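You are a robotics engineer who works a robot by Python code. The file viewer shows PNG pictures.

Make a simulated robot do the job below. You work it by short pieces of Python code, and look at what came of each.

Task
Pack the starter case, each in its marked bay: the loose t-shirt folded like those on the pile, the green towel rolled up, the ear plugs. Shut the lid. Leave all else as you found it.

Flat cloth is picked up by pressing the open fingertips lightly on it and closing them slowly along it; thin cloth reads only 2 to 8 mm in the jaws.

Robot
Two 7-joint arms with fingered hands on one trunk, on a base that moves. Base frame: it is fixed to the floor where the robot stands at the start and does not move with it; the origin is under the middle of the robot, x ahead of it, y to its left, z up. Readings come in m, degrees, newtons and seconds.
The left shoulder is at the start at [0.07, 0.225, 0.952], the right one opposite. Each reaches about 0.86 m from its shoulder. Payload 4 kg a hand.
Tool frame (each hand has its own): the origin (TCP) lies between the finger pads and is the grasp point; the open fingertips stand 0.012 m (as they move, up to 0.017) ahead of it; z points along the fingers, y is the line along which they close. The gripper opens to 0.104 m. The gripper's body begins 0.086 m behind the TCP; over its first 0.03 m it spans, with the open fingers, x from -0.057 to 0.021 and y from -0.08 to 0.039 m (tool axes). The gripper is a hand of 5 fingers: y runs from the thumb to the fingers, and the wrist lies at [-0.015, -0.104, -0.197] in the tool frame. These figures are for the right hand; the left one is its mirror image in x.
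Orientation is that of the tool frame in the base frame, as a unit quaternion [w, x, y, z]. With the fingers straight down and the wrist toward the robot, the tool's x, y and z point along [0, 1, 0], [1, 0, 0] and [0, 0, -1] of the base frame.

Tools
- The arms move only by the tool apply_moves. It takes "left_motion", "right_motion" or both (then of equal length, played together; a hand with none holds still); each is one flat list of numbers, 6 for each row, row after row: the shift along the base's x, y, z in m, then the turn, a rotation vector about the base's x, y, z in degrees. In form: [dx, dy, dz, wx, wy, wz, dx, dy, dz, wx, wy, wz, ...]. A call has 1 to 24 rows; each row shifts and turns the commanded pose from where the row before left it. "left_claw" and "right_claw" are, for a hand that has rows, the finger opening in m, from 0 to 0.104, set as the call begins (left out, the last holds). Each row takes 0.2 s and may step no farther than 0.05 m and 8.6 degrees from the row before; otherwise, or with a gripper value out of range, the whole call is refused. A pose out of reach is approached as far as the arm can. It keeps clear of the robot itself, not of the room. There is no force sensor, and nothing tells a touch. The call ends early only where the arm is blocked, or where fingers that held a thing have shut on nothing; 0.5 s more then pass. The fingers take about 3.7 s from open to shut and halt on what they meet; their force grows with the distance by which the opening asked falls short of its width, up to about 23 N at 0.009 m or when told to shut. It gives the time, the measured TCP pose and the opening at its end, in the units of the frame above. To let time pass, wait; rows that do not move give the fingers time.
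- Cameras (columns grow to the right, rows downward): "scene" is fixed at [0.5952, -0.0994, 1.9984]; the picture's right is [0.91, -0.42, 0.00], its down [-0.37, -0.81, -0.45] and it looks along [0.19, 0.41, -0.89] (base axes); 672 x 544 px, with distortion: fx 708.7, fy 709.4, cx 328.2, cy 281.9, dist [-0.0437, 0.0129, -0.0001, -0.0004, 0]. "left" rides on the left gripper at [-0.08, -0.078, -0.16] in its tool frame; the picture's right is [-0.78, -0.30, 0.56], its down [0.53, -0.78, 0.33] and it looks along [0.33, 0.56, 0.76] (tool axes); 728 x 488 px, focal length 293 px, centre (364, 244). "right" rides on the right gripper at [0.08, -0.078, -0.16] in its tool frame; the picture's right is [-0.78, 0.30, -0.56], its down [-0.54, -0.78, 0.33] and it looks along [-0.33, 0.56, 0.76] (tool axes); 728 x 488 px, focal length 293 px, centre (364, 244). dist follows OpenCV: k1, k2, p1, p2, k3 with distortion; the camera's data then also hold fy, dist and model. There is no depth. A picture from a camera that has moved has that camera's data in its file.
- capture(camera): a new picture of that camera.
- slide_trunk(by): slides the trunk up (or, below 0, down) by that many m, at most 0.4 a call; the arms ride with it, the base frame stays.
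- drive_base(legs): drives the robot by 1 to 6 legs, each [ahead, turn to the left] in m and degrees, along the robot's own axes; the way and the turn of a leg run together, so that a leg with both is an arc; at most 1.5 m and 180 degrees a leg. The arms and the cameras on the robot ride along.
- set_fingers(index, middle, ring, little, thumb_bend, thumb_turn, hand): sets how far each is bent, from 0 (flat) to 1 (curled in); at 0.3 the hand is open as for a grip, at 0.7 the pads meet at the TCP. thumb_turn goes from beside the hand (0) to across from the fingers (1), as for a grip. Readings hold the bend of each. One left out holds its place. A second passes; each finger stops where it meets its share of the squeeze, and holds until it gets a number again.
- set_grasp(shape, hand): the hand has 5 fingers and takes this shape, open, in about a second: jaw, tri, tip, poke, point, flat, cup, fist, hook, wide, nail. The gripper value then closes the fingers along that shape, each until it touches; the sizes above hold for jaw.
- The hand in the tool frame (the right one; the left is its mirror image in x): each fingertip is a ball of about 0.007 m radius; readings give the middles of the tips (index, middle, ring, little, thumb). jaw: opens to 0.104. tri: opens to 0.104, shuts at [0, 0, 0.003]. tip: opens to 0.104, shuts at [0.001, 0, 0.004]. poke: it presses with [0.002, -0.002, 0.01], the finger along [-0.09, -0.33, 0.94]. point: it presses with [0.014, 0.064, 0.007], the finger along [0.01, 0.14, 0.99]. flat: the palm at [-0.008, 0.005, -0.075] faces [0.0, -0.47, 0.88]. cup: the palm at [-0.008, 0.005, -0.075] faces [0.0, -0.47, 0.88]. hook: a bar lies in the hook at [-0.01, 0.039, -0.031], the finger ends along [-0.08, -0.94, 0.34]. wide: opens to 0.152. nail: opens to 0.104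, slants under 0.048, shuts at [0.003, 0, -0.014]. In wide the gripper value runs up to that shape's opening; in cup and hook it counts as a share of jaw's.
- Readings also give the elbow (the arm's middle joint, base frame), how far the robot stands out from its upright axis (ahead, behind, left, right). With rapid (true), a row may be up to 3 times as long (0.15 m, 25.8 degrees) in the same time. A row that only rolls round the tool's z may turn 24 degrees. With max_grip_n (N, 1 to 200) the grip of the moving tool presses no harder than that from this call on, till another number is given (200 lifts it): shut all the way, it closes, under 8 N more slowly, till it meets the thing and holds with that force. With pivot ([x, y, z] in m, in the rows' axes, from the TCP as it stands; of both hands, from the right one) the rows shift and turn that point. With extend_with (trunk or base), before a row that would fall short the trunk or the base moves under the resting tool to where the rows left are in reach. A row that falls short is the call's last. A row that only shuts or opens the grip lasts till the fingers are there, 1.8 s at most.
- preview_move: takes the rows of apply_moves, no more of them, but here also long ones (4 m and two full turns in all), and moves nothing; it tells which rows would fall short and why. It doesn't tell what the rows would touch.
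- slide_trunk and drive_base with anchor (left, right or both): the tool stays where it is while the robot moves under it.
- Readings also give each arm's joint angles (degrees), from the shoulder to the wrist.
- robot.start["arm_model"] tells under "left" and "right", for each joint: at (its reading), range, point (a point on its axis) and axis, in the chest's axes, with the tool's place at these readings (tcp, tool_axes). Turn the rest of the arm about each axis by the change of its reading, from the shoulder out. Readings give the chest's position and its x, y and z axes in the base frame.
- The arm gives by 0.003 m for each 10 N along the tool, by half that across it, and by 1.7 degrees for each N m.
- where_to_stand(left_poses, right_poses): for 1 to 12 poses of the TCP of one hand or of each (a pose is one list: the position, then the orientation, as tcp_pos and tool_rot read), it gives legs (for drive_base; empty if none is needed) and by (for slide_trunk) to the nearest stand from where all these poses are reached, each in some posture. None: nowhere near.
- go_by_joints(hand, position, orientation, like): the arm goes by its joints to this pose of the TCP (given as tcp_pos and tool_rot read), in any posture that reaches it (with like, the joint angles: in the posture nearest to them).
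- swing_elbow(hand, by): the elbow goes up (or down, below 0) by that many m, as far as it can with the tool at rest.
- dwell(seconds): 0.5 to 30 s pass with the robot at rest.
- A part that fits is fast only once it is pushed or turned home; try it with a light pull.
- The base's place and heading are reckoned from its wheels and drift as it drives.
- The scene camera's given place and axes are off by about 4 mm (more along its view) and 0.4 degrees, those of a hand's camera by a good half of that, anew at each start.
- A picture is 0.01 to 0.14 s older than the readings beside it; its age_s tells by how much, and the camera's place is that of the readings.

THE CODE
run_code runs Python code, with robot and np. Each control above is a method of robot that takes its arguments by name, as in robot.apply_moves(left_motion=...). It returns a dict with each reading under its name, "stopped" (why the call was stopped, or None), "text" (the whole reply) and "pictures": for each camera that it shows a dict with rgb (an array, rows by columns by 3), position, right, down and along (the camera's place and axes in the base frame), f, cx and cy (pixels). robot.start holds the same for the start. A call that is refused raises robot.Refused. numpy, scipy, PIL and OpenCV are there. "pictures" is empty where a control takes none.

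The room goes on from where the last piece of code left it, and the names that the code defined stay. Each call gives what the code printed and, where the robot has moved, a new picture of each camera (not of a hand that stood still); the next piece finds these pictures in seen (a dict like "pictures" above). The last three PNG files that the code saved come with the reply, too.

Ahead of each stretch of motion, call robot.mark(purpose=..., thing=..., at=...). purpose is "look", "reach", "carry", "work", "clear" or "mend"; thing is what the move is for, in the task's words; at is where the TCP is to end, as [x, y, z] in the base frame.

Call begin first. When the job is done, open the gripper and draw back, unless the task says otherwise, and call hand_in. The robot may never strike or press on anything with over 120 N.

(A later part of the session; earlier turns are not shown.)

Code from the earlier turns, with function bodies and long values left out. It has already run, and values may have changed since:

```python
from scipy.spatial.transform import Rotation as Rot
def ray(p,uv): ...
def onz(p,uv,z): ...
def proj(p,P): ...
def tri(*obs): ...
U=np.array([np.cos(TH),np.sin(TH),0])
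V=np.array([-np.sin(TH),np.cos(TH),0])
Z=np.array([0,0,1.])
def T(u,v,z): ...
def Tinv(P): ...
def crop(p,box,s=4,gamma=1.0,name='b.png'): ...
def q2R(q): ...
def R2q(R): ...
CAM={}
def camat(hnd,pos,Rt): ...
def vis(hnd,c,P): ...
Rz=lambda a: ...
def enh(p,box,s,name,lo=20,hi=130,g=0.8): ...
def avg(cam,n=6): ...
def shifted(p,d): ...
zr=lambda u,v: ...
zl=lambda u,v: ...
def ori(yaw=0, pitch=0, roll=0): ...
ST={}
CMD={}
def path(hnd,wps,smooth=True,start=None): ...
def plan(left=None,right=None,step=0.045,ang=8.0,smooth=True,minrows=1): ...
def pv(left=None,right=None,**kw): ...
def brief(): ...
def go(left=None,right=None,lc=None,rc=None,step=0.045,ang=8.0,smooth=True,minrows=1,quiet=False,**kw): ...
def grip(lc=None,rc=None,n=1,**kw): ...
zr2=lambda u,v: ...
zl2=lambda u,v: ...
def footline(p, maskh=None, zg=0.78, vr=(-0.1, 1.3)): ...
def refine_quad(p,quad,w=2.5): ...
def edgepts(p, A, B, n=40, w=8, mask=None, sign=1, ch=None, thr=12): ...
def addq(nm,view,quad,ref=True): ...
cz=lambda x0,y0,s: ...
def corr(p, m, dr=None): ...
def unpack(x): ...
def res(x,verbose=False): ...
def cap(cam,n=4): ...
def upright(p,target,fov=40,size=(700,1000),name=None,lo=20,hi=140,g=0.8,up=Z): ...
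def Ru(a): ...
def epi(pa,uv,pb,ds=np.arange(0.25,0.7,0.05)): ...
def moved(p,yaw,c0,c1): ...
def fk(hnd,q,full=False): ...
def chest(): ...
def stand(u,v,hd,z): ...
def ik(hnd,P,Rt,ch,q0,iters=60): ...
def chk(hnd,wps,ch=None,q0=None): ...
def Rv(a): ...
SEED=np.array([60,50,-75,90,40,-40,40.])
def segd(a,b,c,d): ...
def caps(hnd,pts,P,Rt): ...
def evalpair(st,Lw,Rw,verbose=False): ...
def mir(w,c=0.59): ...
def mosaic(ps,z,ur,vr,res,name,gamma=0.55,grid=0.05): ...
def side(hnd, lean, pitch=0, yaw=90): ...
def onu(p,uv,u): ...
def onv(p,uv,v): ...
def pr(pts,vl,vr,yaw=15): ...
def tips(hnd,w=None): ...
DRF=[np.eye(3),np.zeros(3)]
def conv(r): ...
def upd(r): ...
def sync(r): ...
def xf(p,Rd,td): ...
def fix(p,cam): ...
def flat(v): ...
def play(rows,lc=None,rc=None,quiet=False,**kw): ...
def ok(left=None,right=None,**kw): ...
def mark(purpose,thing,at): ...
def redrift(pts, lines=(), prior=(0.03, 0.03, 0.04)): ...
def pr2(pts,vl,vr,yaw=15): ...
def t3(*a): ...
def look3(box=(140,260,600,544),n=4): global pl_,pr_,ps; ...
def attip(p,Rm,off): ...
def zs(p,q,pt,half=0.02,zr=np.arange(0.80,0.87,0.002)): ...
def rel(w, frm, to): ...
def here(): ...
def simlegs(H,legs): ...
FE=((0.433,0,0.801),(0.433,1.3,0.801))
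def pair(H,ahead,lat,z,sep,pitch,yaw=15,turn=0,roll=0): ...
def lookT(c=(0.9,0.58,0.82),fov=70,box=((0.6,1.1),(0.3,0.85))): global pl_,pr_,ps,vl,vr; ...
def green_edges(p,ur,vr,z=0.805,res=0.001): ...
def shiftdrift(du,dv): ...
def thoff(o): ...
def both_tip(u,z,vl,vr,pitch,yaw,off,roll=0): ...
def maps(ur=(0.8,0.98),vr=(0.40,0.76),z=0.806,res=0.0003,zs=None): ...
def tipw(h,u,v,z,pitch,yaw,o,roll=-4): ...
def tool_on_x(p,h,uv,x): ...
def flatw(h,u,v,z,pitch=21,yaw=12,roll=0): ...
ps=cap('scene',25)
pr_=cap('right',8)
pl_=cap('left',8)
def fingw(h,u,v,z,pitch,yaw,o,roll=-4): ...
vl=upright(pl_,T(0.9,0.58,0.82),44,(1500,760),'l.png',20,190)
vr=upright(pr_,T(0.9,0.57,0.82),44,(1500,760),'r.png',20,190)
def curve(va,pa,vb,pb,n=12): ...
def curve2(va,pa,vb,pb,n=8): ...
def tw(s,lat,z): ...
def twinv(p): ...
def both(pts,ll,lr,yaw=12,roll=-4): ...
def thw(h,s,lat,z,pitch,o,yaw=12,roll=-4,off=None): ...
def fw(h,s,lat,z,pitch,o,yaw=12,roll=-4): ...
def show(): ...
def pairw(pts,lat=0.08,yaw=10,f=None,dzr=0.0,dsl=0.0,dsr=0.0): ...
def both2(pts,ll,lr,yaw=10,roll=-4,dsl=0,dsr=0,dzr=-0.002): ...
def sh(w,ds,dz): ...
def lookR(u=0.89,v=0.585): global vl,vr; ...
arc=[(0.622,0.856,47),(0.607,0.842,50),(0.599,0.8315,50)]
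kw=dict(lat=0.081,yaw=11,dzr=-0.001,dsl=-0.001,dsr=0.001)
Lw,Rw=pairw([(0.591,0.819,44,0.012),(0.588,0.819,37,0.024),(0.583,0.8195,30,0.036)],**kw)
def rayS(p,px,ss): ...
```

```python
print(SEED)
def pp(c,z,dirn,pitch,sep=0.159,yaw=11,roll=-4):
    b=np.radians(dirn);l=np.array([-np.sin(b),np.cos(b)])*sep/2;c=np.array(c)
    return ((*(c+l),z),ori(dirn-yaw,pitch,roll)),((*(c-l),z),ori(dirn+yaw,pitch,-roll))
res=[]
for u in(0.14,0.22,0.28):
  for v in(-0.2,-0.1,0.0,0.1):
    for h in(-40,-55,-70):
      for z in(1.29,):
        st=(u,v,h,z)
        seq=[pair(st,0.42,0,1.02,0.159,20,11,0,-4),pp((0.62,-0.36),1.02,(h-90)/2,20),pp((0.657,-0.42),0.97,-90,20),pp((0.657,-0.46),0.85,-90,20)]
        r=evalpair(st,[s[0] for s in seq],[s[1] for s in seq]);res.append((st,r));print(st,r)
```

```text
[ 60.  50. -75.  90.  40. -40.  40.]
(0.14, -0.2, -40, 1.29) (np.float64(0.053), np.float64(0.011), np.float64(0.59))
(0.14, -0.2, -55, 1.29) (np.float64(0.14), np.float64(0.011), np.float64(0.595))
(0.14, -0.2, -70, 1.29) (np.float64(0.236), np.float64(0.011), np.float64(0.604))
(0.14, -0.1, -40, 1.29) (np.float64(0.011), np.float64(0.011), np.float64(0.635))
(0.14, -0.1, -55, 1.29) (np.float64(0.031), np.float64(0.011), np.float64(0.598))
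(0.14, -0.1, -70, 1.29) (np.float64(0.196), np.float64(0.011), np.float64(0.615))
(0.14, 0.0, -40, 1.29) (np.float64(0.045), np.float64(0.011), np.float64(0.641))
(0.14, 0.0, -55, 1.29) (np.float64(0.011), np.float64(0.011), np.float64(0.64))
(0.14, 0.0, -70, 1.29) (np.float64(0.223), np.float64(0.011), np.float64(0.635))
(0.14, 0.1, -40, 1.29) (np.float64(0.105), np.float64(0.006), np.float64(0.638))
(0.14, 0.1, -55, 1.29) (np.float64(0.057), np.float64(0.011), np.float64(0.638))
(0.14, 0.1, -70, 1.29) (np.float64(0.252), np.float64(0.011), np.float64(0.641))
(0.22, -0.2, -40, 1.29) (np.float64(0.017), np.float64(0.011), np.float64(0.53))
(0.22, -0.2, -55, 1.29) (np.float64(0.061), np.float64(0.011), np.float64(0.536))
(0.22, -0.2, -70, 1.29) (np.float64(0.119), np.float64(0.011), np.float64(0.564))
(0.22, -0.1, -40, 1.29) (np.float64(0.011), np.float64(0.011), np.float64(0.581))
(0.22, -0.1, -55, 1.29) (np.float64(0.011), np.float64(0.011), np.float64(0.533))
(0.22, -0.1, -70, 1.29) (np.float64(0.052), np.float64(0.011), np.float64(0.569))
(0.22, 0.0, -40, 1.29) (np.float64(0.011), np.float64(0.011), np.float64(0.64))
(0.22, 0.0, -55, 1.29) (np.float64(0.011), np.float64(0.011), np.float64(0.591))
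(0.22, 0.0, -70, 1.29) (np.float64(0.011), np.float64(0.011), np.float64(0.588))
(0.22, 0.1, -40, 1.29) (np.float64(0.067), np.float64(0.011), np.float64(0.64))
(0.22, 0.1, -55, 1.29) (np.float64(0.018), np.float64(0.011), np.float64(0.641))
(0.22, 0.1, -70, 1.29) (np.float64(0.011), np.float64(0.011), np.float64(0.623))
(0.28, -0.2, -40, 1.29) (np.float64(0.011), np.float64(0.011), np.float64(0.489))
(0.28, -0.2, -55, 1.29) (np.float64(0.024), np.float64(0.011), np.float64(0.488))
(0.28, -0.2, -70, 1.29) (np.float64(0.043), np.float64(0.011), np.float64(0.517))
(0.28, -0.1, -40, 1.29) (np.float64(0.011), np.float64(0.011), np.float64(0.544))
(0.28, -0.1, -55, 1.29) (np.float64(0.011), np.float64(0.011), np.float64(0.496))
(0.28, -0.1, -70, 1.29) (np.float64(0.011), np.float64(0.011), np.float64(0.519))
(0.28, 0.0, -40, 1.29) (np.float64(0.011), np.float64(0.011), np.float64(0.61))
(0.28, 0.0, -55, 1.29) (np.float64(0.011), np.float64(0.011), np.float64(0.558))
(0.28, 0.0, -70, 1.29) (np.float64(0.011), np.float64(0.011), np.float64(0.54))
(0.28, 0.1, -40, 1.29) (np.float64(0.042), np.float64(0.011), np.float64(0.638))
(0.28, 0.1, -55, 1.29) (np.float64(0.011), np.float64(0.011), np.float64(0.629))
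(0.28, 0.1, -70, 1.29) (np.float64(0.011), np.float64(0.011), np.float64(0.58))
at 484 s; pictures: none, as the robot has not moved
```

```python
for st in[(0.24,-0.05,-58,1.29),(0.22,-0.08,-50,1.29),(0.26,-0.03,-68,1.29),(0.24,-0.05,-58,1.2)]:
    h=st[2]
    seq=[pair(st,0.50,0,0.99,0.159,20,11,0,-4),pp((0.60,-0.42),0.99,(h-90)/2,20),pp((0.657,-0.42),0.97,-90,20),pp((0.657,-0.46),0.85,-90,20),pp((0.657,-0.46),0.85,-90,5),pp((0.657,-0.46),0.85,-90,35)]
    print(st,evalpair(st,[s[0] for s in seq],[s[1] for s in seq],True))
    q=SEED
    for w in[((0.788,0.222,0.815),ori(-15,10)),((0.86,-0.44,0.82),ori(-60,20)),((1.06,-0.26,1.33),ori(-20,70)),((0.49,-0.26,0.91),ori(-40,30))]:
        q,e,a,p=ik('left',T(*w[0]),w[1],stand(*st),q);print('   ',q.round(),round(e,3),round(a,1))
```

```text
[ 44.  43. -72. 126.   4. -70.  72.] [ 44.  43. -72. 126.   4. -70.  72.] 0.0 0.0 0.011 [ 0.74 -0.03  1.11] [ 0.   -0.5   1.11]
[ 51.  66. -74. 119.  29. -31.  51.] [  42.   13.  -75.  115.  -12. -100.   78.] 0.0 0.0 0.011 [0.78 0.06 1.2 ] [ 0.16 -0.45  1.05]
[ 66.  63. -89.  95. 112. -18. -36.] [ 21. -14. -57.  94. -45. -96.  67.] 0.0 0.0 0.011 [0.79 0.03 1.22] [ 0.23 -0.28  1.  ]
[ 44.  46. -69.  73. 118. -21. -59.] [ 20.  -9. -57.  77. -43. -80.  82.] 0.0 0.0 0.011 [ 0.75 -0.02  1.12] [ 0.21 -0.3   0.99]
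[ 60.  43. -87.  72.  99. -28. -28.] [ 24.  -9. -50.  78. -26. -84.  73.] 0.0 0.0 -0.003 [ 0.76 -0.06  1.16] [ 0.22 -0.31  1.  ]
[ 23.  35. -32.  68. 121. -34. -85.] [ 21.  -8. -66.  70. -57. -81.  94.] 0.0 0.0 0.022 [0.68 0.   1.04] [ 0.2  -0.3   0.99]
(0.24, -0.05, -58, 1.29) (np.float64(0.0), np.float64(-0.003), np.float64(0.553))
    [-16.  92. -95. 101. -53. -69. 169.] 0.012 19.1
    [ 40.  45. -67.  71.   0. -22.  73.] 0.0 0.0
    [ 39.  77. -30. 103. -20. -56.  86.] 0.0 0.0
    [-12.  24. -67. 128. -69. -91.  78.] 0.0 0.0
[ 44.  43. -72. 126.   4. -70.  72.] [ 44.  43. -72. 126.   4. -70.  72.] 0.0 0.0 0.011 [0.72 0.01 1.11] [ 0.05 -0.55  1.11]
[ 54.  60. -76. 117.  31. -32.  48.] [  38.   16.  -72.  119.  -15. -102.   77.] 0.0 0.0 0.011 [0.75 0.07 1.19] [ 0.17 -0.48  1.04]
[ 66.  55. -86.  89. 117. -24. -44.] [ 16. -15. -52.  96. -52. -98.  67.] 0.0 0.0 0.011 [0.76 0.03 1.21] [ 0.23 -0.29  0.99]
[ 48.  38. -70.  66. 119. -28. -65.] [ 16.  -9. -51.  80. -49. -83.  82.] 0.0 0.0 0.011 [ 0.71 -0.03  1.11] [ 0.21 -0.31  0.98]
[ 60.  35. -84.  65. 102. -33. -38.] [ 19.  -9. -45.  83. -32. -87.  73.] 0.0 0.0 -0.003 [ 0.73 -0.06  1.15] [ 0.22 -0.33  0.99]
[ 30.  30. -38.  61. 122. -39. -88.] [ 17.  -8. -60.  73. -62. -84.  94.] 0.0 0.0 0.022 [ 0.66 -0.01  1.04] [ 0.21 -0.32  0.98]
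(0.22, -0.08, -50, 1.29) (np.float64(0.0), np.float64(-0.003), np.float64(0.573))
    [ -1.  95. -99.  97. -58. -56. 169.] 0.009 15.1
    [ 49.  38. -78.  64.   3. -17.  73.] 0.0 0.0
    [ 54.  67. -42.  96. -21. -50.  84.] 0.0 0.0
    [ -6.  30. -73. 130. -64. -90.  79.] 0.0 0.0
[ 44.  43. -72. 126.   4. -70.  72.] [ 44.  43. -72. 126.   4. -70.  72.] 0.0 0.0 0.011 [ 0.76 -0.1   1.11] [-0.05 -0.43  1.11]
[ 46.  76. -71. 122.  25. -26.  57.] [ 43.   5. -77. 109. -12. -98.  77.] 0.0 0.0 0.011 [0.82 0.04 1.23] [ 0.15 -0.4   1.05]
[ 65.  75. -92. 103. 104. -11. -25.] [ 27. -14. -65.  90. -36. -94.  69.] 0.0 0.0 0.011 [0.82 0.02 1.25] [ 0.23 -0.28  1.01]
[ 33.  56. -60.  81. 112. -15. -50.] [ 26. -11. -66.  72. -36. -77.  83.] 0.0 0.0 0.011 [ 0.78 -0.02  1.13] [ 0.21 -0.28  1.01]
[ 52.  55. -80.  81.  88. -25. -16.] [ 30. -12. -60.  72. -19. -80.  74.] 0.0 0.0 -0.003 [ 0.8  -0.07  1.17] [ 0.22 -0.3   1.02]
[  9.  40. -19.  77. 119. -30. -82.] [ 26. -11. -75.  66. -51. -78.  96.] 0.0 0.0 0.022 [0.71 0.01 1.04] [ 0.21 -0.28  1.  ]
(0.26, -0.03, -68, 1.29) (np.float64(0.0), np.float64(-0.003), np.float64(0.559))
    [-37.  84. -86. 100. -49. -81. 169.] 0.017 25.9
    [ 25.  53. -52.  80.  -5. -27.  77.] 0.0 0.0
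    [ 13. 111. -28. 111. -14. -68. 120.] 0.0 0.0
    [-20.  19. -59. 128. -75. -92.  79.] 0.0 0.0
[ 58.  43. -69. 133.  19. -80.  71.] [ 58.  43. -69. 133.  19. -80.  71.] 0.0 0.0 0.011 [ 0.76 -0.06  1.07] [ 0.02 -0.53  1.07]
[ 60.  68. -68. 124.  47. -40.  42.] [  81.   14.  -95.  121.   24. -105.  106.] 0.0 0.0 0.011 [0.79 0.06 1.14] [ 0.21 -0.53  1.15]
[ 65.  66. -73. 102.  99. -31. -19.] [  95.   -7. -108.  100.   45. -105.  130.] 0.0 0.0 0.011 [0.79 0.05 1.14] [ 0.31 -0.47  1.22]
[ 53.  53. -71.  86. 102. -24. -35.] [  63.    0.  -98.   90.    9. -103.  112.] 0.0 0.0 0.011 [ 0.77 -0.    1.08] [ 0.26 -0.47  1.05]
[ 63.  49. -79.  83.  89. -39. -16.] [ 62.   3. -88.  89.  21. -98. 105.] 0.0 0.0 -0.003 [ 0.78 -0.04  1.1 ] [ 0.24 -0.48  1.05]
[ 30.  48. -44.  84. 120. -25. -67.] [ 33.  -3. -75.  86. -42. -97.  88.] 0.0 0.0 0.022 [0.74 0.03 1.01] [ 0.22 -0.36  0.93]
(0.24, -0.05, -58, 1.2) (np.float64(0.0), np.float64(-0.003), np.float64(0.506))
    [  83.  144. -135.  114.  -42.   -8.  122.] 0.051 7.6
    [  76.   53. -112.   86.    2.  -29.  100.] 0.0 0.0
    [103.  80. -88. 100.  -6. -56.  83.] 0.0 0.0
    [-27.  10. -56. 141. -76. -80.  54.] 0.006 0.9
at 484 s; pictures: none, as the robot has not moved
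```

```python
kw=dict(lat=0.084,yaw=11,dzr=-0.002,dsl=0.0,dsr=0.0)
Lw,Rw=pairw([(0.574,0.833,24,0.044),(0.578,0.857,12,0.047),(0.613,0.868,-15,0.047)],**kw)
print(ok(Lw,Rw))
rows=plan(Lw,Rw,0.018);print(robot.preview_move(**{k+'_motion':flat(v) for k,v in rows.items()})['text'][:1500])
```

```text
(False, "left hand would fall short: row 3, 4, 5, 6 (row 3: the arm would meet the robot's body; short by 0.007 m and 8.0 degrees; another posture of the arm reaches the last pose; with extend_with the robot l")
left hand would fall short: row 3, 4, 5, 6 (row 3: the arm would meet the robot's body; short by 0.007 m and 8.0 degrees; another posture of the arm reaches the last pose; with extend_with the robot looks for a place from which the rows are in reach)
left fingertips at the last pose, as now bent (base frame): [[0.294, 0.889, 0.853], [0.292, 0.906, 0.851], [0.29, 0.923, 0.854], [0.292, 0.938, 0.864], [0.241, 0.887, 0.868]]
right fingertips at the last pose, as now bent (base frame): [[0.34, 0.764, 0.853], [0.349, 0.75, 0.851], [0.359, 0.735, 0.854], [0.371, 0.725, 0.864], [0.298, 0.732, 0.867]]
at 484 s; pictures: scene
```

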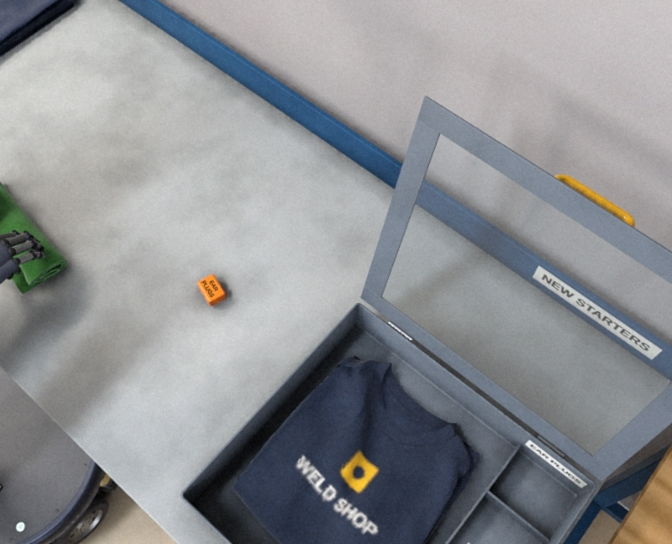

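```python
def okL(w,**k):
    return ok(w,None,**k)
end=thw('left',0.613,0.084,0.868,-15,0.047,11)
for name,mid in{
 'p45 back':[thw('left',0.574,0.084,0.835,42,0.044,11),thw('left',0.59,0.084,0.862,47,0.044,11),thw('left',0.62,0.084,0.868,30,0.044,11)],
 'p50 back':[thw('left',0.574,0.084,0.835,45,0.044,11),thw('left',0.60,0.084,0.862,52,0.044,11),thw('left',0.65,0.084,0.868,45,0.044,11),thw('left',0.65,0.084,0.868,25,0.044,11)],
 'flat back':[thw('left',0.574,0.084,0.835,30,0.044,11),thw('left',0.59,0.084,0.862,30,0.044,11),thw('left',0.68,0.084,0.868,30,0.044,11)],
 'yaw out':[thw('left',0.574,0.084,0.835,33,0.044,20),thw('left',0.59,0.084,0.862,38,0.044,30),thw('left',0.61,0.084,0.868,20,0.044,30)],
 'yaw in':[thw('left',0.574,0.09,0.835,33,0.044,4),thw('left',0.59,0.11,0.862,38,0.044,-6),thw('left',0.61,0.11,0.868,20,0.044,-6)],
}.items(): print(name,okL(mid+[end],step=0.02))
q=np.array(ST['left_joint angles']);ch=stand(*here())
p,Rr,pts,axs=fk('left',q,True);print([Tinv(ch[1]@x+ch[0]).round(3) for x in pts]);print([(np.stack([U,V,Z])@ch[1]@a).round(2) for a in axs[[4,6]]])
```

```text
p45 back (False, "left hand would fall short: row 8, 9, 10, 11, 12 (row 8: the arm would meet the robot's body; short by 0.002 m and 6.0 degrees; another posture of the arm reaches the last pose; with extend_with the r")
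p50 back (False, "left hand would fall short: row 10, 11, 12, 13, 14 (row 10: the arm would meet the robot's body; short by 0.002 m and 4.0 degrees; another posture of the arm reaches the last pose; with extend_with th")
flat back (False, "left hand would fall short: row 9, 10, 11, 12, 13 (row 9: the arm would meet the robot's body; short by 0.004 m and 7.0 degrees; another posture of the arm reaches the last pose; with extend_with the ")
yaw out (False, 'left hand would fall short: row 9, 10, 11 (row 9: joint 5, 7 at its end (1 is at the shoulder); short by 0.002 m and 4.0 degrees; another posture of the arm reaches the last pose; with extend_with the')
yaw in (False, "left hand would fall short: row 4, 5, 6, 7, 8, 9, 10, 11 (row 4: the arm would meet the robot's body; short by 0.012 m and 4.0 degrees; another posture of the arm reaches the last pose; with extend_wi")
[array([0.334, 0.727, 1.29 ]), array([0.333, 0.797, 1.29 ]), array([0.27 , 0.786, 1.215]), array([0.138, 0.76 , 1.026]), array([0.233, 0.76 , 0.989]), array([0.44 , 0.763, 0.953]), array([0.488, 0.745, 0.931])]
[array([-0.98, -0.02,  0.17]), array([-0.86,  0.33,  0.39])]
at 484 s; pictures: scene
```

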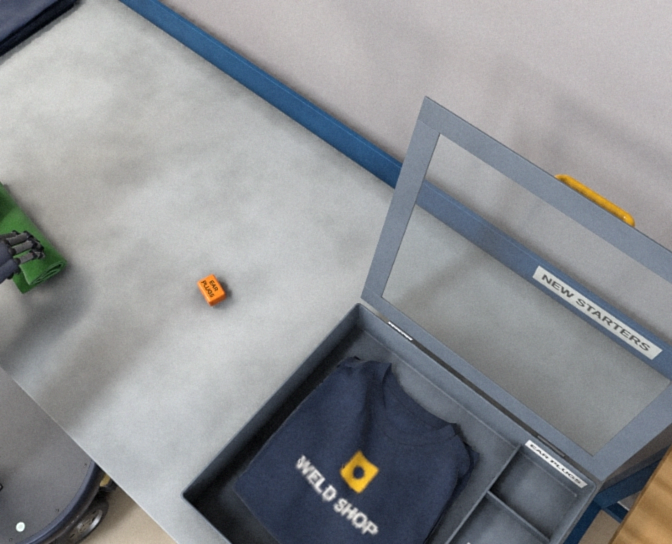

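```python
def jsim(h,qa,qb,n=9):
    ch=stand(*here());M=np.stack([U,V,Z])
    for t in np.linspace(0,1,n):
        q=qa+(qb-qa)*t;p,Rr,pts,axs=fk(h,q,True);P=Tinv(ch[1]@p+ch[0]);Rt=M@ch[1]@Rr
        print(round(t,2),P.round(3),'cam',(P+Rt@CAM[h]['position']).round(3),'thumb',(P+Rt@np.array([0,-.03,0])).round(3),'elbow',Tinv(ch[1]@pts[3]+ch[0]).round(2))
q0=np.array(ST['left_joint angles'])
A=thw('left',0.58,0.10,0.885,33,0.047,13);B=thw('left',0.613,0.084,0.90,-15,0.047,11)
print(okL([thw('left',0.574,0.085,0.835,31,0.044,11),A],step=0.02))
qa,e,a,_=ik('left',T(*A[0]),A[1],ch,q0);print(qa.round(),e,a)
qb,e,a,_=ik('left',T(*B[0]),B[1],ch,[20,33,-52,118,27,-82,41]);print(qb.round(),e,a)
jsim('left',qa,qb)
```

```text
(True, 'ok 4')
[ -41.   -8.    3.  131. -130.   36.  123.] 0.0003361205056053487 0.13105379244048987
[ 25.  36. -52. 123.  30. -87.  44.] 0.0001264979702816435 0.022604066214758727
0.0 [0.616 0.698 0.904] cam [0.447 0.683 0.999] thumb [0.593 0.706 0.888] elbow [0.14 0.75 1.03]
0.12 [0.683 0.675 0.999] cam [0.491 0.666 1.035] thumb [0.665 0.679 0.975] elbow [0.17 0.78 1.  ]
0.25 [0.721 0.672 1.069] cam [0.527 0.653 1.074] thumb [0.708 0.669 1.042] elbow [0.21 0.81 0.98]
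0.38 [0.751 0.673 1.098] cam [0.558 0.644 1.108] thumb [0.738 0.665 1.071] elbow [0.26 0.84 0.97]
0.5 [0.775 0.663 1.087] cam [0.586 0.636 1.128] thumb [0.759 0.653 1.064] elbow [0.3  0.87 0.97]
0.62 [0.784 0.643 1.047] cam [0.609 0.623 1.131] thumb [0.762 0.635 1.028] elbow [0.35 0.9  0.98]
0.75 [0.766 0.627 0.989] cam [0.621 0.611 1.118] thumb [0.739 0.624 0.976] elbow [0.39 0.92 0.99]
0.88 [0.72  0.635 0.931] cam [0.619 0.607 1.095] thumb [0.69  0.638 0.927] elbow [0.43 0.95 1.01]
1.0 [0.654 0.677 0.895] cam [0.601 0.62  1.074] thumb [0.626 0.686 0.903] elbow [0.46 0.98 1.04]
at 484 s; pictures: scene
```

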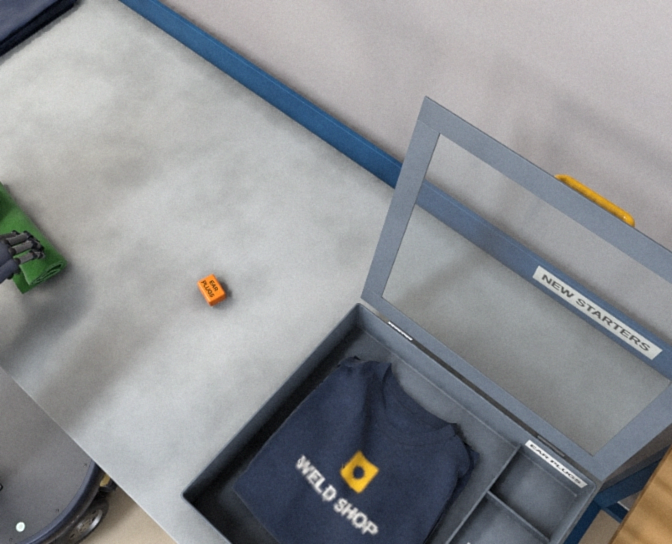

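```python
A=thw('left',0.578,0.095,0.868,33,0.047,11)
qa,e,a,_=ik('left',T(*A[0]),A[1],ch,q0);print(qa.round())
for p_,s_,seed in((28,0.59,[-15,45,-48,122,-55,-30,85]),(18,0.595,[-5,45,-52,122,-25,-45,70]),(33,0.585,[-22,42,-42,122,-75,-25,95])):
    B=thw('left',s_,0.095,0.872,p_,0.047,11)
    qb,e,a,_=ik('left',T(*B[0]),B[1],ch,seed);print(p_,qb.round(),e,a)
    jsim('left',qa,qb,5)
```

```text
[ -42.   -9.    1.  128. -129.   32.  120.]
28 [-10.  50. -50. 130. -39. -42.  75.] 0.00011198806582413905 0.008676807173090344
0.0 [0.614 0.694 0.887] cam [0.445 0.673 0.982] thumb [0.59  0.701 0.871] elbow [0.13 0.74 1.03]
0.25 [0.663 0.649 0.983] cam [0.471 0.651 1.018] thumb [0.647 0.655 0.959] elbow [0.17 0.82 1.01]
0.5 [0.671 0.629 1.017] cam [0.478 0.638 1.039] thumb [0.656 0.633 0.991] elbow [0.21 0.9  1.  ]
0.75 [0.663 0.636 0.978] cam [0.476 0.641 1.033] thumb [0.643 0.64  0.955] elbow [0.26 0.97 1.02]
1.0 [0.628 0.692 0.889] cam [0.467 0.669 0.997] thumb [0.602 0.7   0.875] elbow [0.3  1.04 1.07]
18 [ -0.  49. -53. 132. -17. -51.  63.] 0.00012628801277163649 0.008946879869429426
0.0 [0.614 0.694 0.887] cam [0.445 0.673 0.982] thumb [0.59  0.701 0.871] elbow [0.13 0.74 1.03]
0.25 [0.677 0.649 1.008] cam [0.484 0.648 1.032] thumb [0.662 0.653 0.983] elbow [0.18 0.82 1.  ]
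0.5 [0.693 0.63  1.046] cam [0.499 0.634 1.065] thumb [0.678 0.631 1.02 ] elbow [0.24 0.9  0.99]
0.75 [0.687 0.632 0.991] cam [0.504 0.634 1.059] thumb [0.666 0.635 0.97 ] elbow [0.3  0.97 1.01]
1.0 [0.635 0.691 0.884] cam [0.495 0.661 1.016] thumb [0.608 0.699 0.875] elbow [0.34 1.04 1.06]
33 [-18.  47. -44. 129. -51. -36.  80.] 0.00010414693427666762 0.005169229846833649
0.0 [0.614 0.694 0.887] cam [0.445 0.673 0.982] thumb [0.59  0.701 0.871] elbow [0.13 0.74 1.03]
0.25 [0.654 0.657 0.963] cam [0.463 0.656 1.006] thumb [0.636 0.664 0.94 ] elbow [0.16 0.82 1.01]
0.5 [0.659 0.641 0.992] cam [0.467 0.646 1.021] thumb [0.644 0.646 0.967] elbow [0.19 0.9  1.01]
0.75 [0.65  0.648 0.963] cam [0.462 0.65  1.015] thumb [0.631 0.653 0.94 ] elbow [0.23 0.97 1.03]
1.0 [0.621 0.693 0.891] cam [0.452 0.672 0.986] thumb [0.597 0.7   0.875] elbow [0.27 1.03 1.06]
at 484 s; pictures: none, as the robot has not moved
```

```python
def gbj(h,w,like=None):
    P=DRF[0].T@(T(*w[0])-DRF[1]);Rm=DRF[0].T@w[1];x,y,z,w_=Rot.from_matrix(Rm).as_quat()
    k=dict(hand=h,position=[float(a) for a in P],orientation=[float(w_),float(x),float(y),float(z)])
    if like is not None: k['like']=[float(a) for a in like]
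    r=robot.go_by_joints(**k);upd(r);CMD[h]=(T(*w[0]),w[1]);brief();return r
Lw=[thw('left',0.574,0.083,0.833,30,0.044,11),thw('left',0.577,0.088,0.862,30,0.047,11),thw('left',0.60,0.095,0.90,30,0.047,11)]
Rw=[thw('right',0.574,-0.084,0.831,24,0.044,11),thw('right',0.578,-0.086,0.857,12,0.047,11),thw('right',0.613,-0.088,0.868,-15,0.047,11)]
print(ok(Lw,Rw))
mark('reach','green towel',tw(0.64,0.084,0.825))
go(Lw,Rw,lc=0.047,rc=0.047,step=0.018)
mark('mend','green towel',tw(0.64,0.084,0.88))
r=gbj('left',thw('left',0.613,0.088,0.89,-15,0.047,11),[25,36,-52,121,30,-85,44])
show();lookR(0.62,0.6);maps((0.52,0.70),(0.44,0.77),z=0.82,zs=0.82,res=0.0004)
```

```text
(True, 'ok 6')
left [0.6362 0.6904 0.9189] err [-0.0007 -0.0006  0.0008] 0.2 open 0.0453 q [-36.1, -0.9, -5.0, 134.2, -153.4, 35.9, 151.0] elbow [0.15 0.79 1.01]
right [0.6364 0.5181 0.8654] err [0.0006 0.0009 0.0025] 0.4 open 0.046 q [3.4, 11.7, -36.6, 120.5, 1.9, -96.1, 37.1] elbow [0.38 0.29 0.97]
t 485.6 chest [0.2672 0.5705 1.2895] stopped None
left [0.6539 0.6819 0.8847] err [-0.0003  0.0009 -0.0002] 0.2 open 0.0453 q [23.2, 36.2, -51.6, 121.8, 29.2, -85.1, 43.4] elbow [0.45 0.98 1.04]
right [0.6358 0.5185 0.8651] err [-0.0001  0.0012  0.0022] 0.2 open 0.046 q [3.1, 11.8, -36.7, 120.4, 1.6, -95.6, 37.2] elbow [0.37 0.29 0.97]
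t 490.1 chest [0.2665 0.5709 1.2905] stopped None
left [[0.669, 0.071, 0.874], [0.674, 0.088, 0.873], [0.678, 0.105, 0.875], [0.684, 0.119, 0.885], [0.613, 0.089, 0.89]]
right [[0.668, -0.07, 0.854], [0.674, -0.086, 0.852], [0.678, -0.103, 0.855], [0.685, -0.116, 0.865], [0.612, -0.086, 0.87]]
at 490 s; pictures: scene, right, left, l.png, r.png, s.png
```

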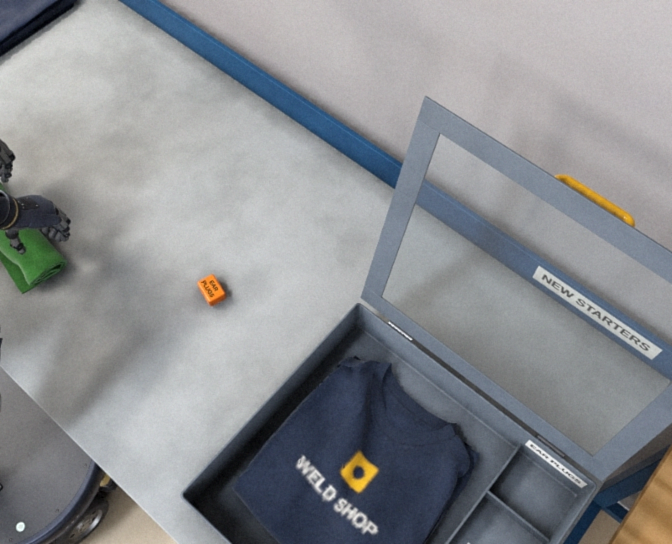

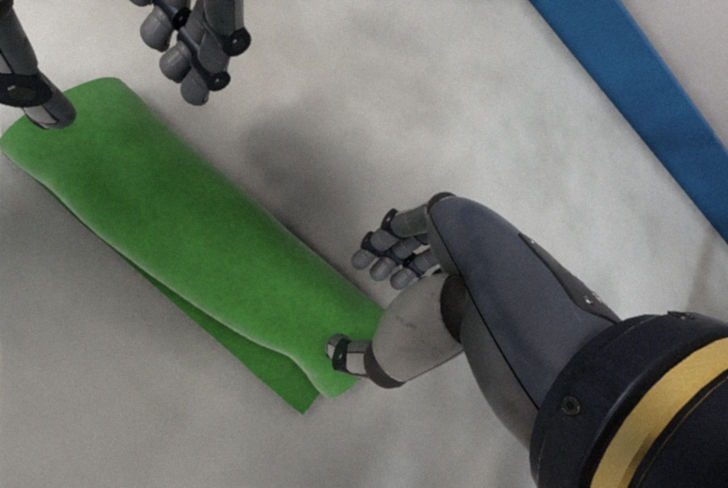

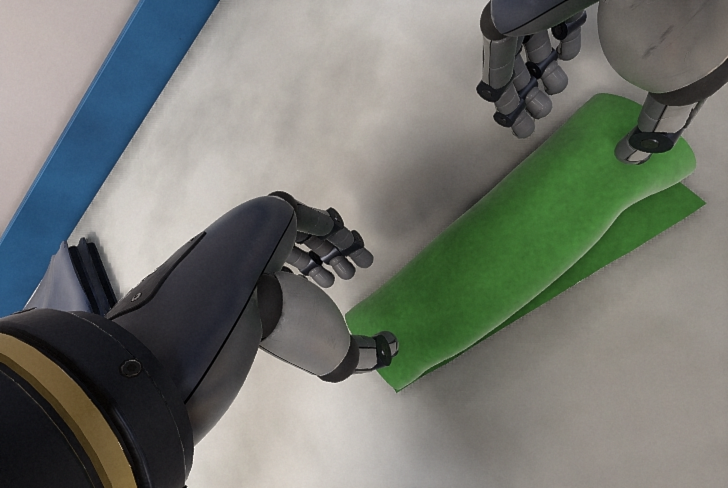

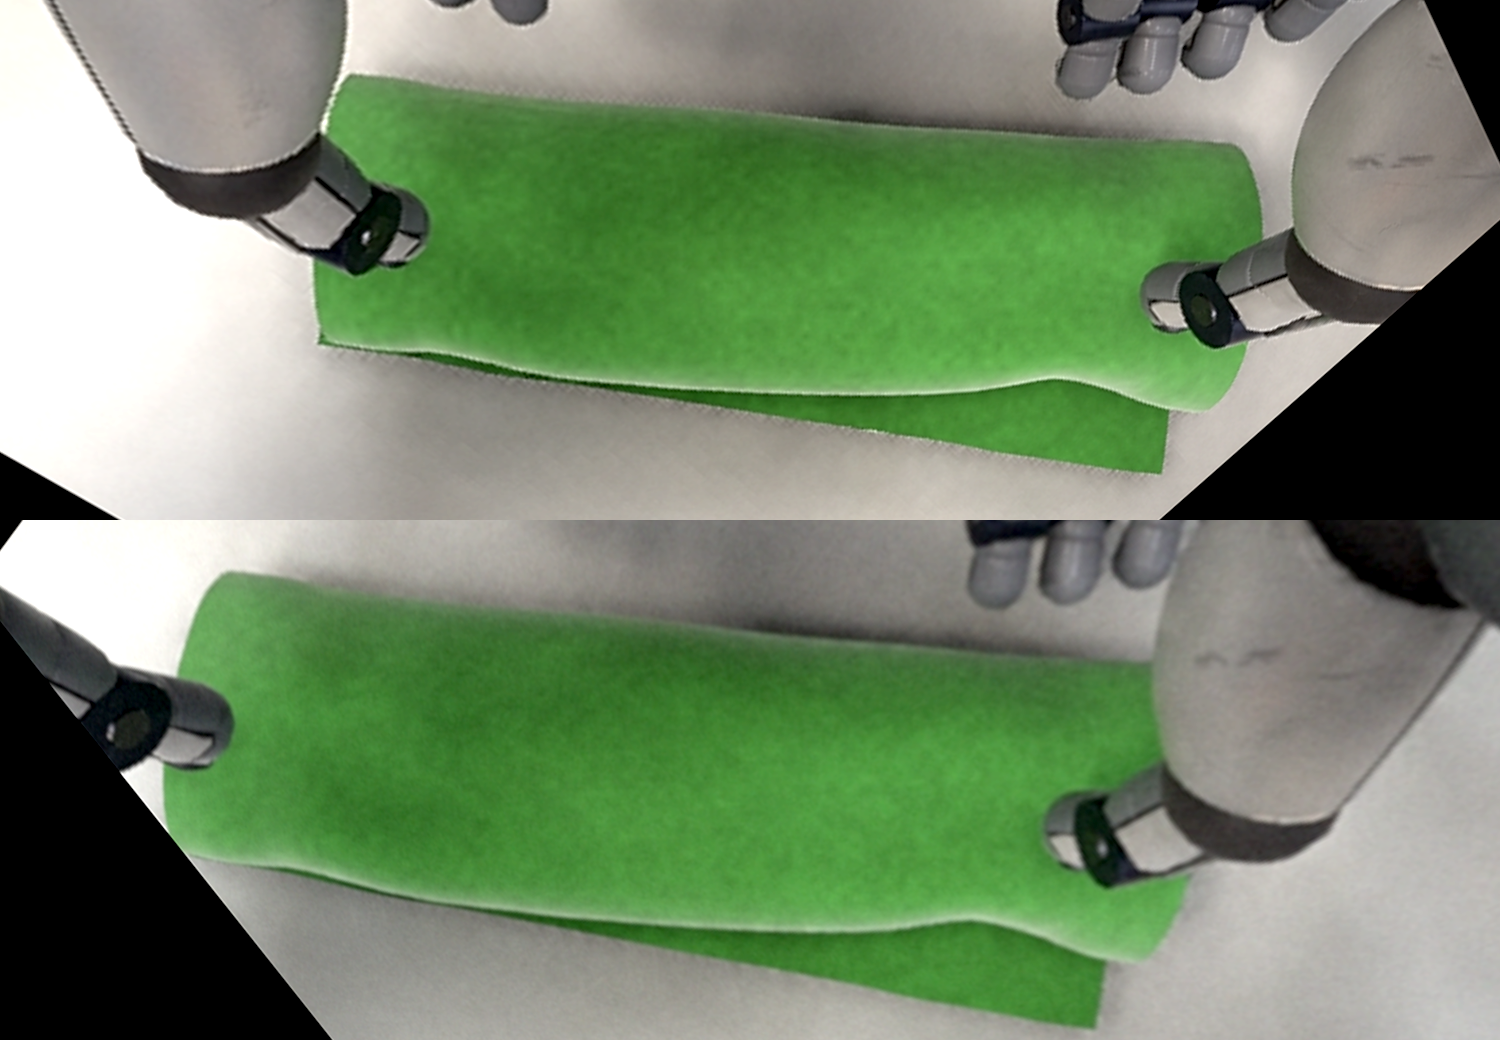

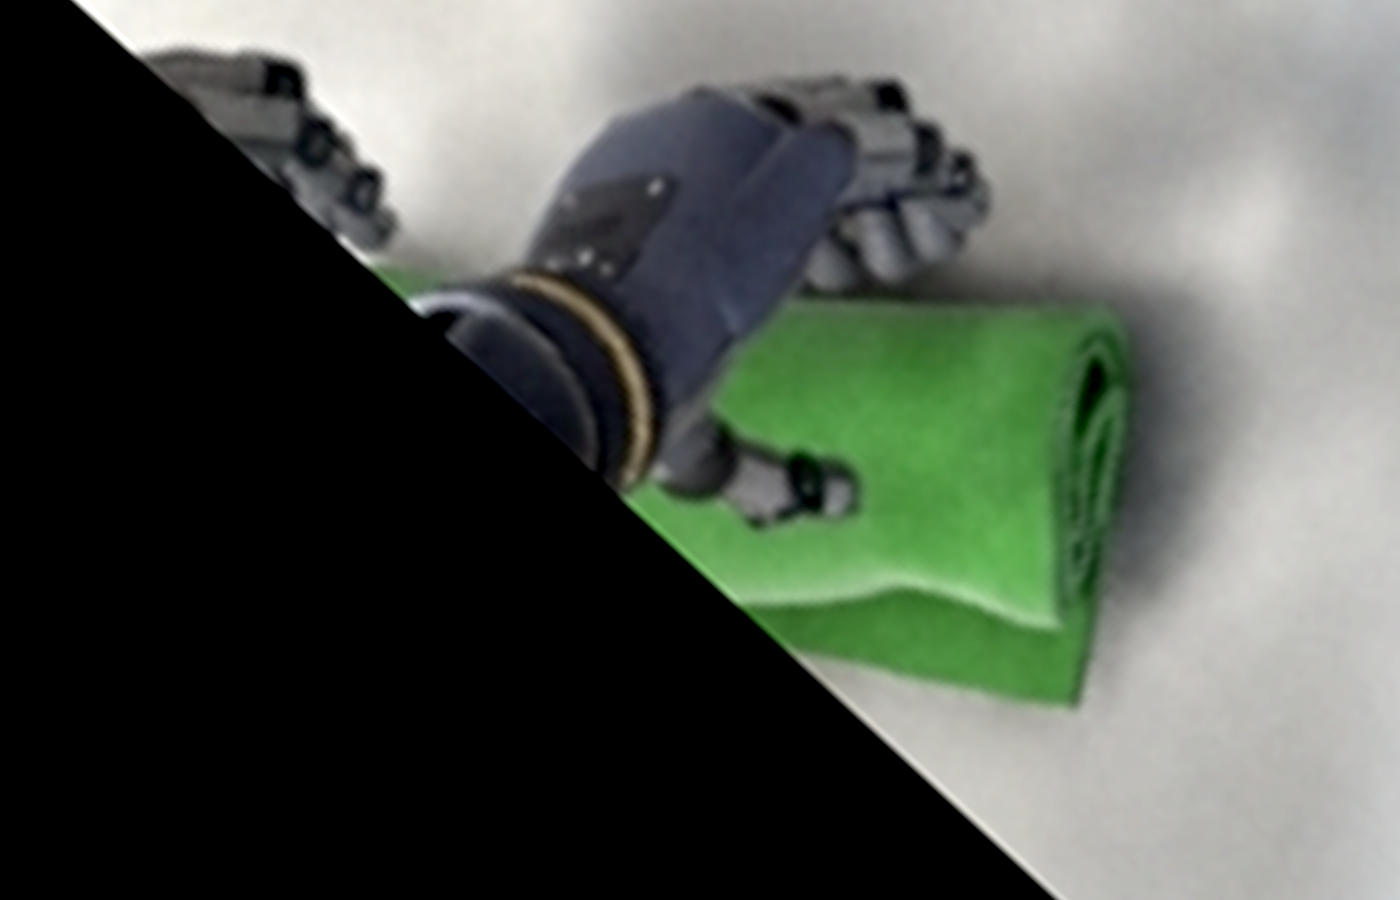

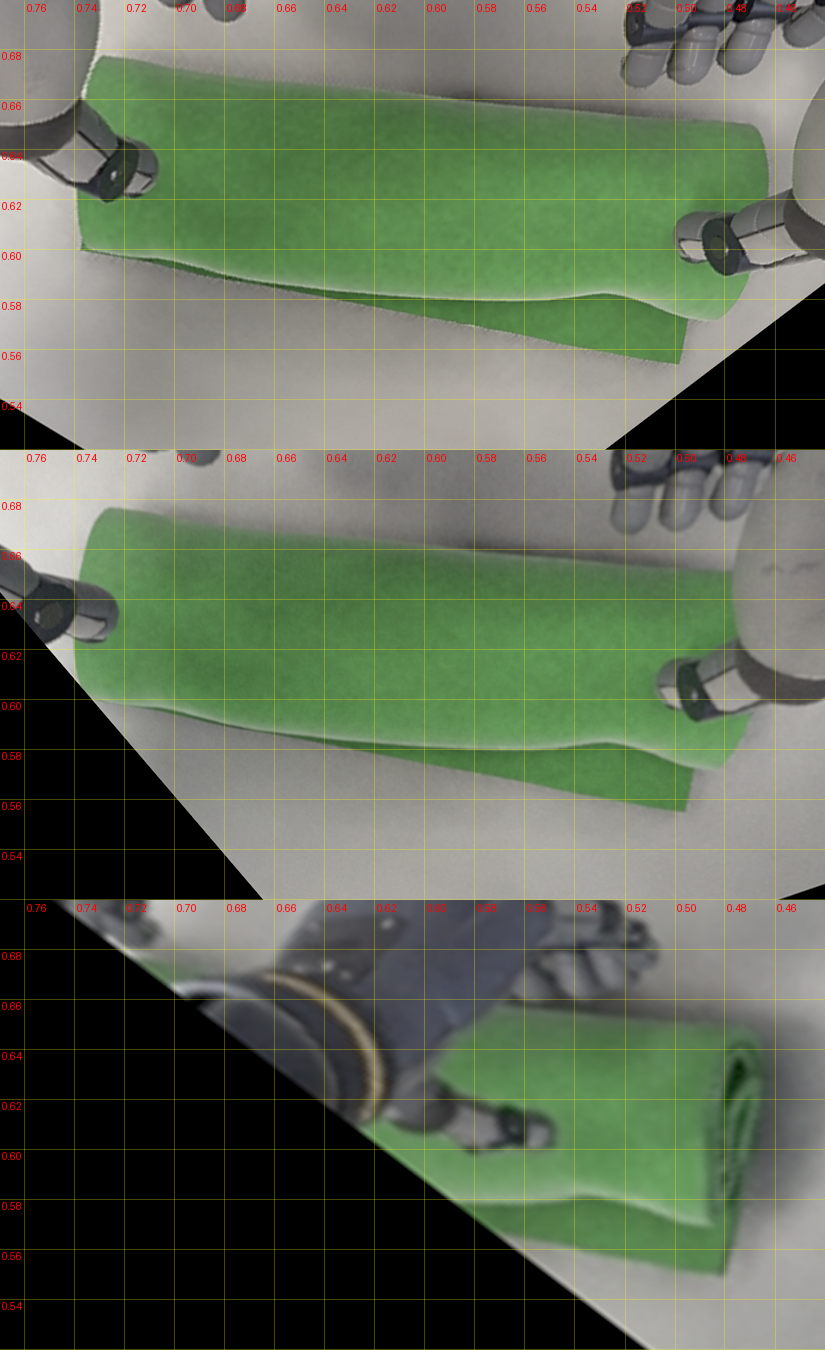

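```python
kw=dict(lat=0.0845,yaw=11,dzr=-0.002,dsl=0.0,dsr=0.001)
Lw,Rw=pairw([(0.6135,0.851,-16,0.046),(0.613,0.8295,-16,0.046)],**kw)
print(ok(Lw,Rw))
mark('reach','green towel',tw(0.648,0.08,0.824))
go(Lw,Rw,step=0.014,quiet=True);show()
Lw=sh(Lw,0.006,-0.001);Rw=sh(Rw,0.006,-0.001)
go(Lw,Rw,lc=0.0,rc=0.0,minrows=8,quiet=True)
grip(0.0,0.0,n=1)
show();lookR(0.62,0.6)
```

```text
(True, 'ok 2')
left [[0.668, 0.067, 0.814], [0.672, 0.084, 0.812], [0.676, 0.1, 0.815], [0.683, 0.114, 0.824], [0.612, 0.084, 0.831]]
right [[0.669, -0.067, 0.813], [0.674, -0.083, 0.812], [0.678, -0.1, 0.814], [0.685, -0.113, 0.824], [0.613, -0.083, 0.83]]
left [0.6577 0.6762 0.8261] err [-0.0016 -0.0007  0.0031] 0.3 open 0.0 q [20.3, 34.0, -54.1, 112.6, 25.5, -76.8, 41.3] elbow [0.44 0.97 1.03]
right [0.6412 0.5218 0.8253] err [-0.0015  0.0019  0.0043] 0.3 open 0.0 q [3.5, 12.8, -38.2, 113.2, 2.6, -89.0, 38.8] elbow [0.38 0.29 0.97]
t 495.6 chest [0.2649 0.5706 1.2901] stopped None
left [[0.648, 0.072, 0.821], [0.649, 0.09, 0.82], [0.652, 0.106, 0.824], [0.659, 0.12, 0.834], [0.626, 0.08, 0.828]]
right [[0.648, -0.069, 0.821], [0.65, -0.089, 0.819], [0.653, -0.105, 0.823], [0.66, -0.118, 0.833], [0.627, -0.081, 0.827]]
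at 496 s; pictures: scene, right, left, l.png, r.png, s.png
```

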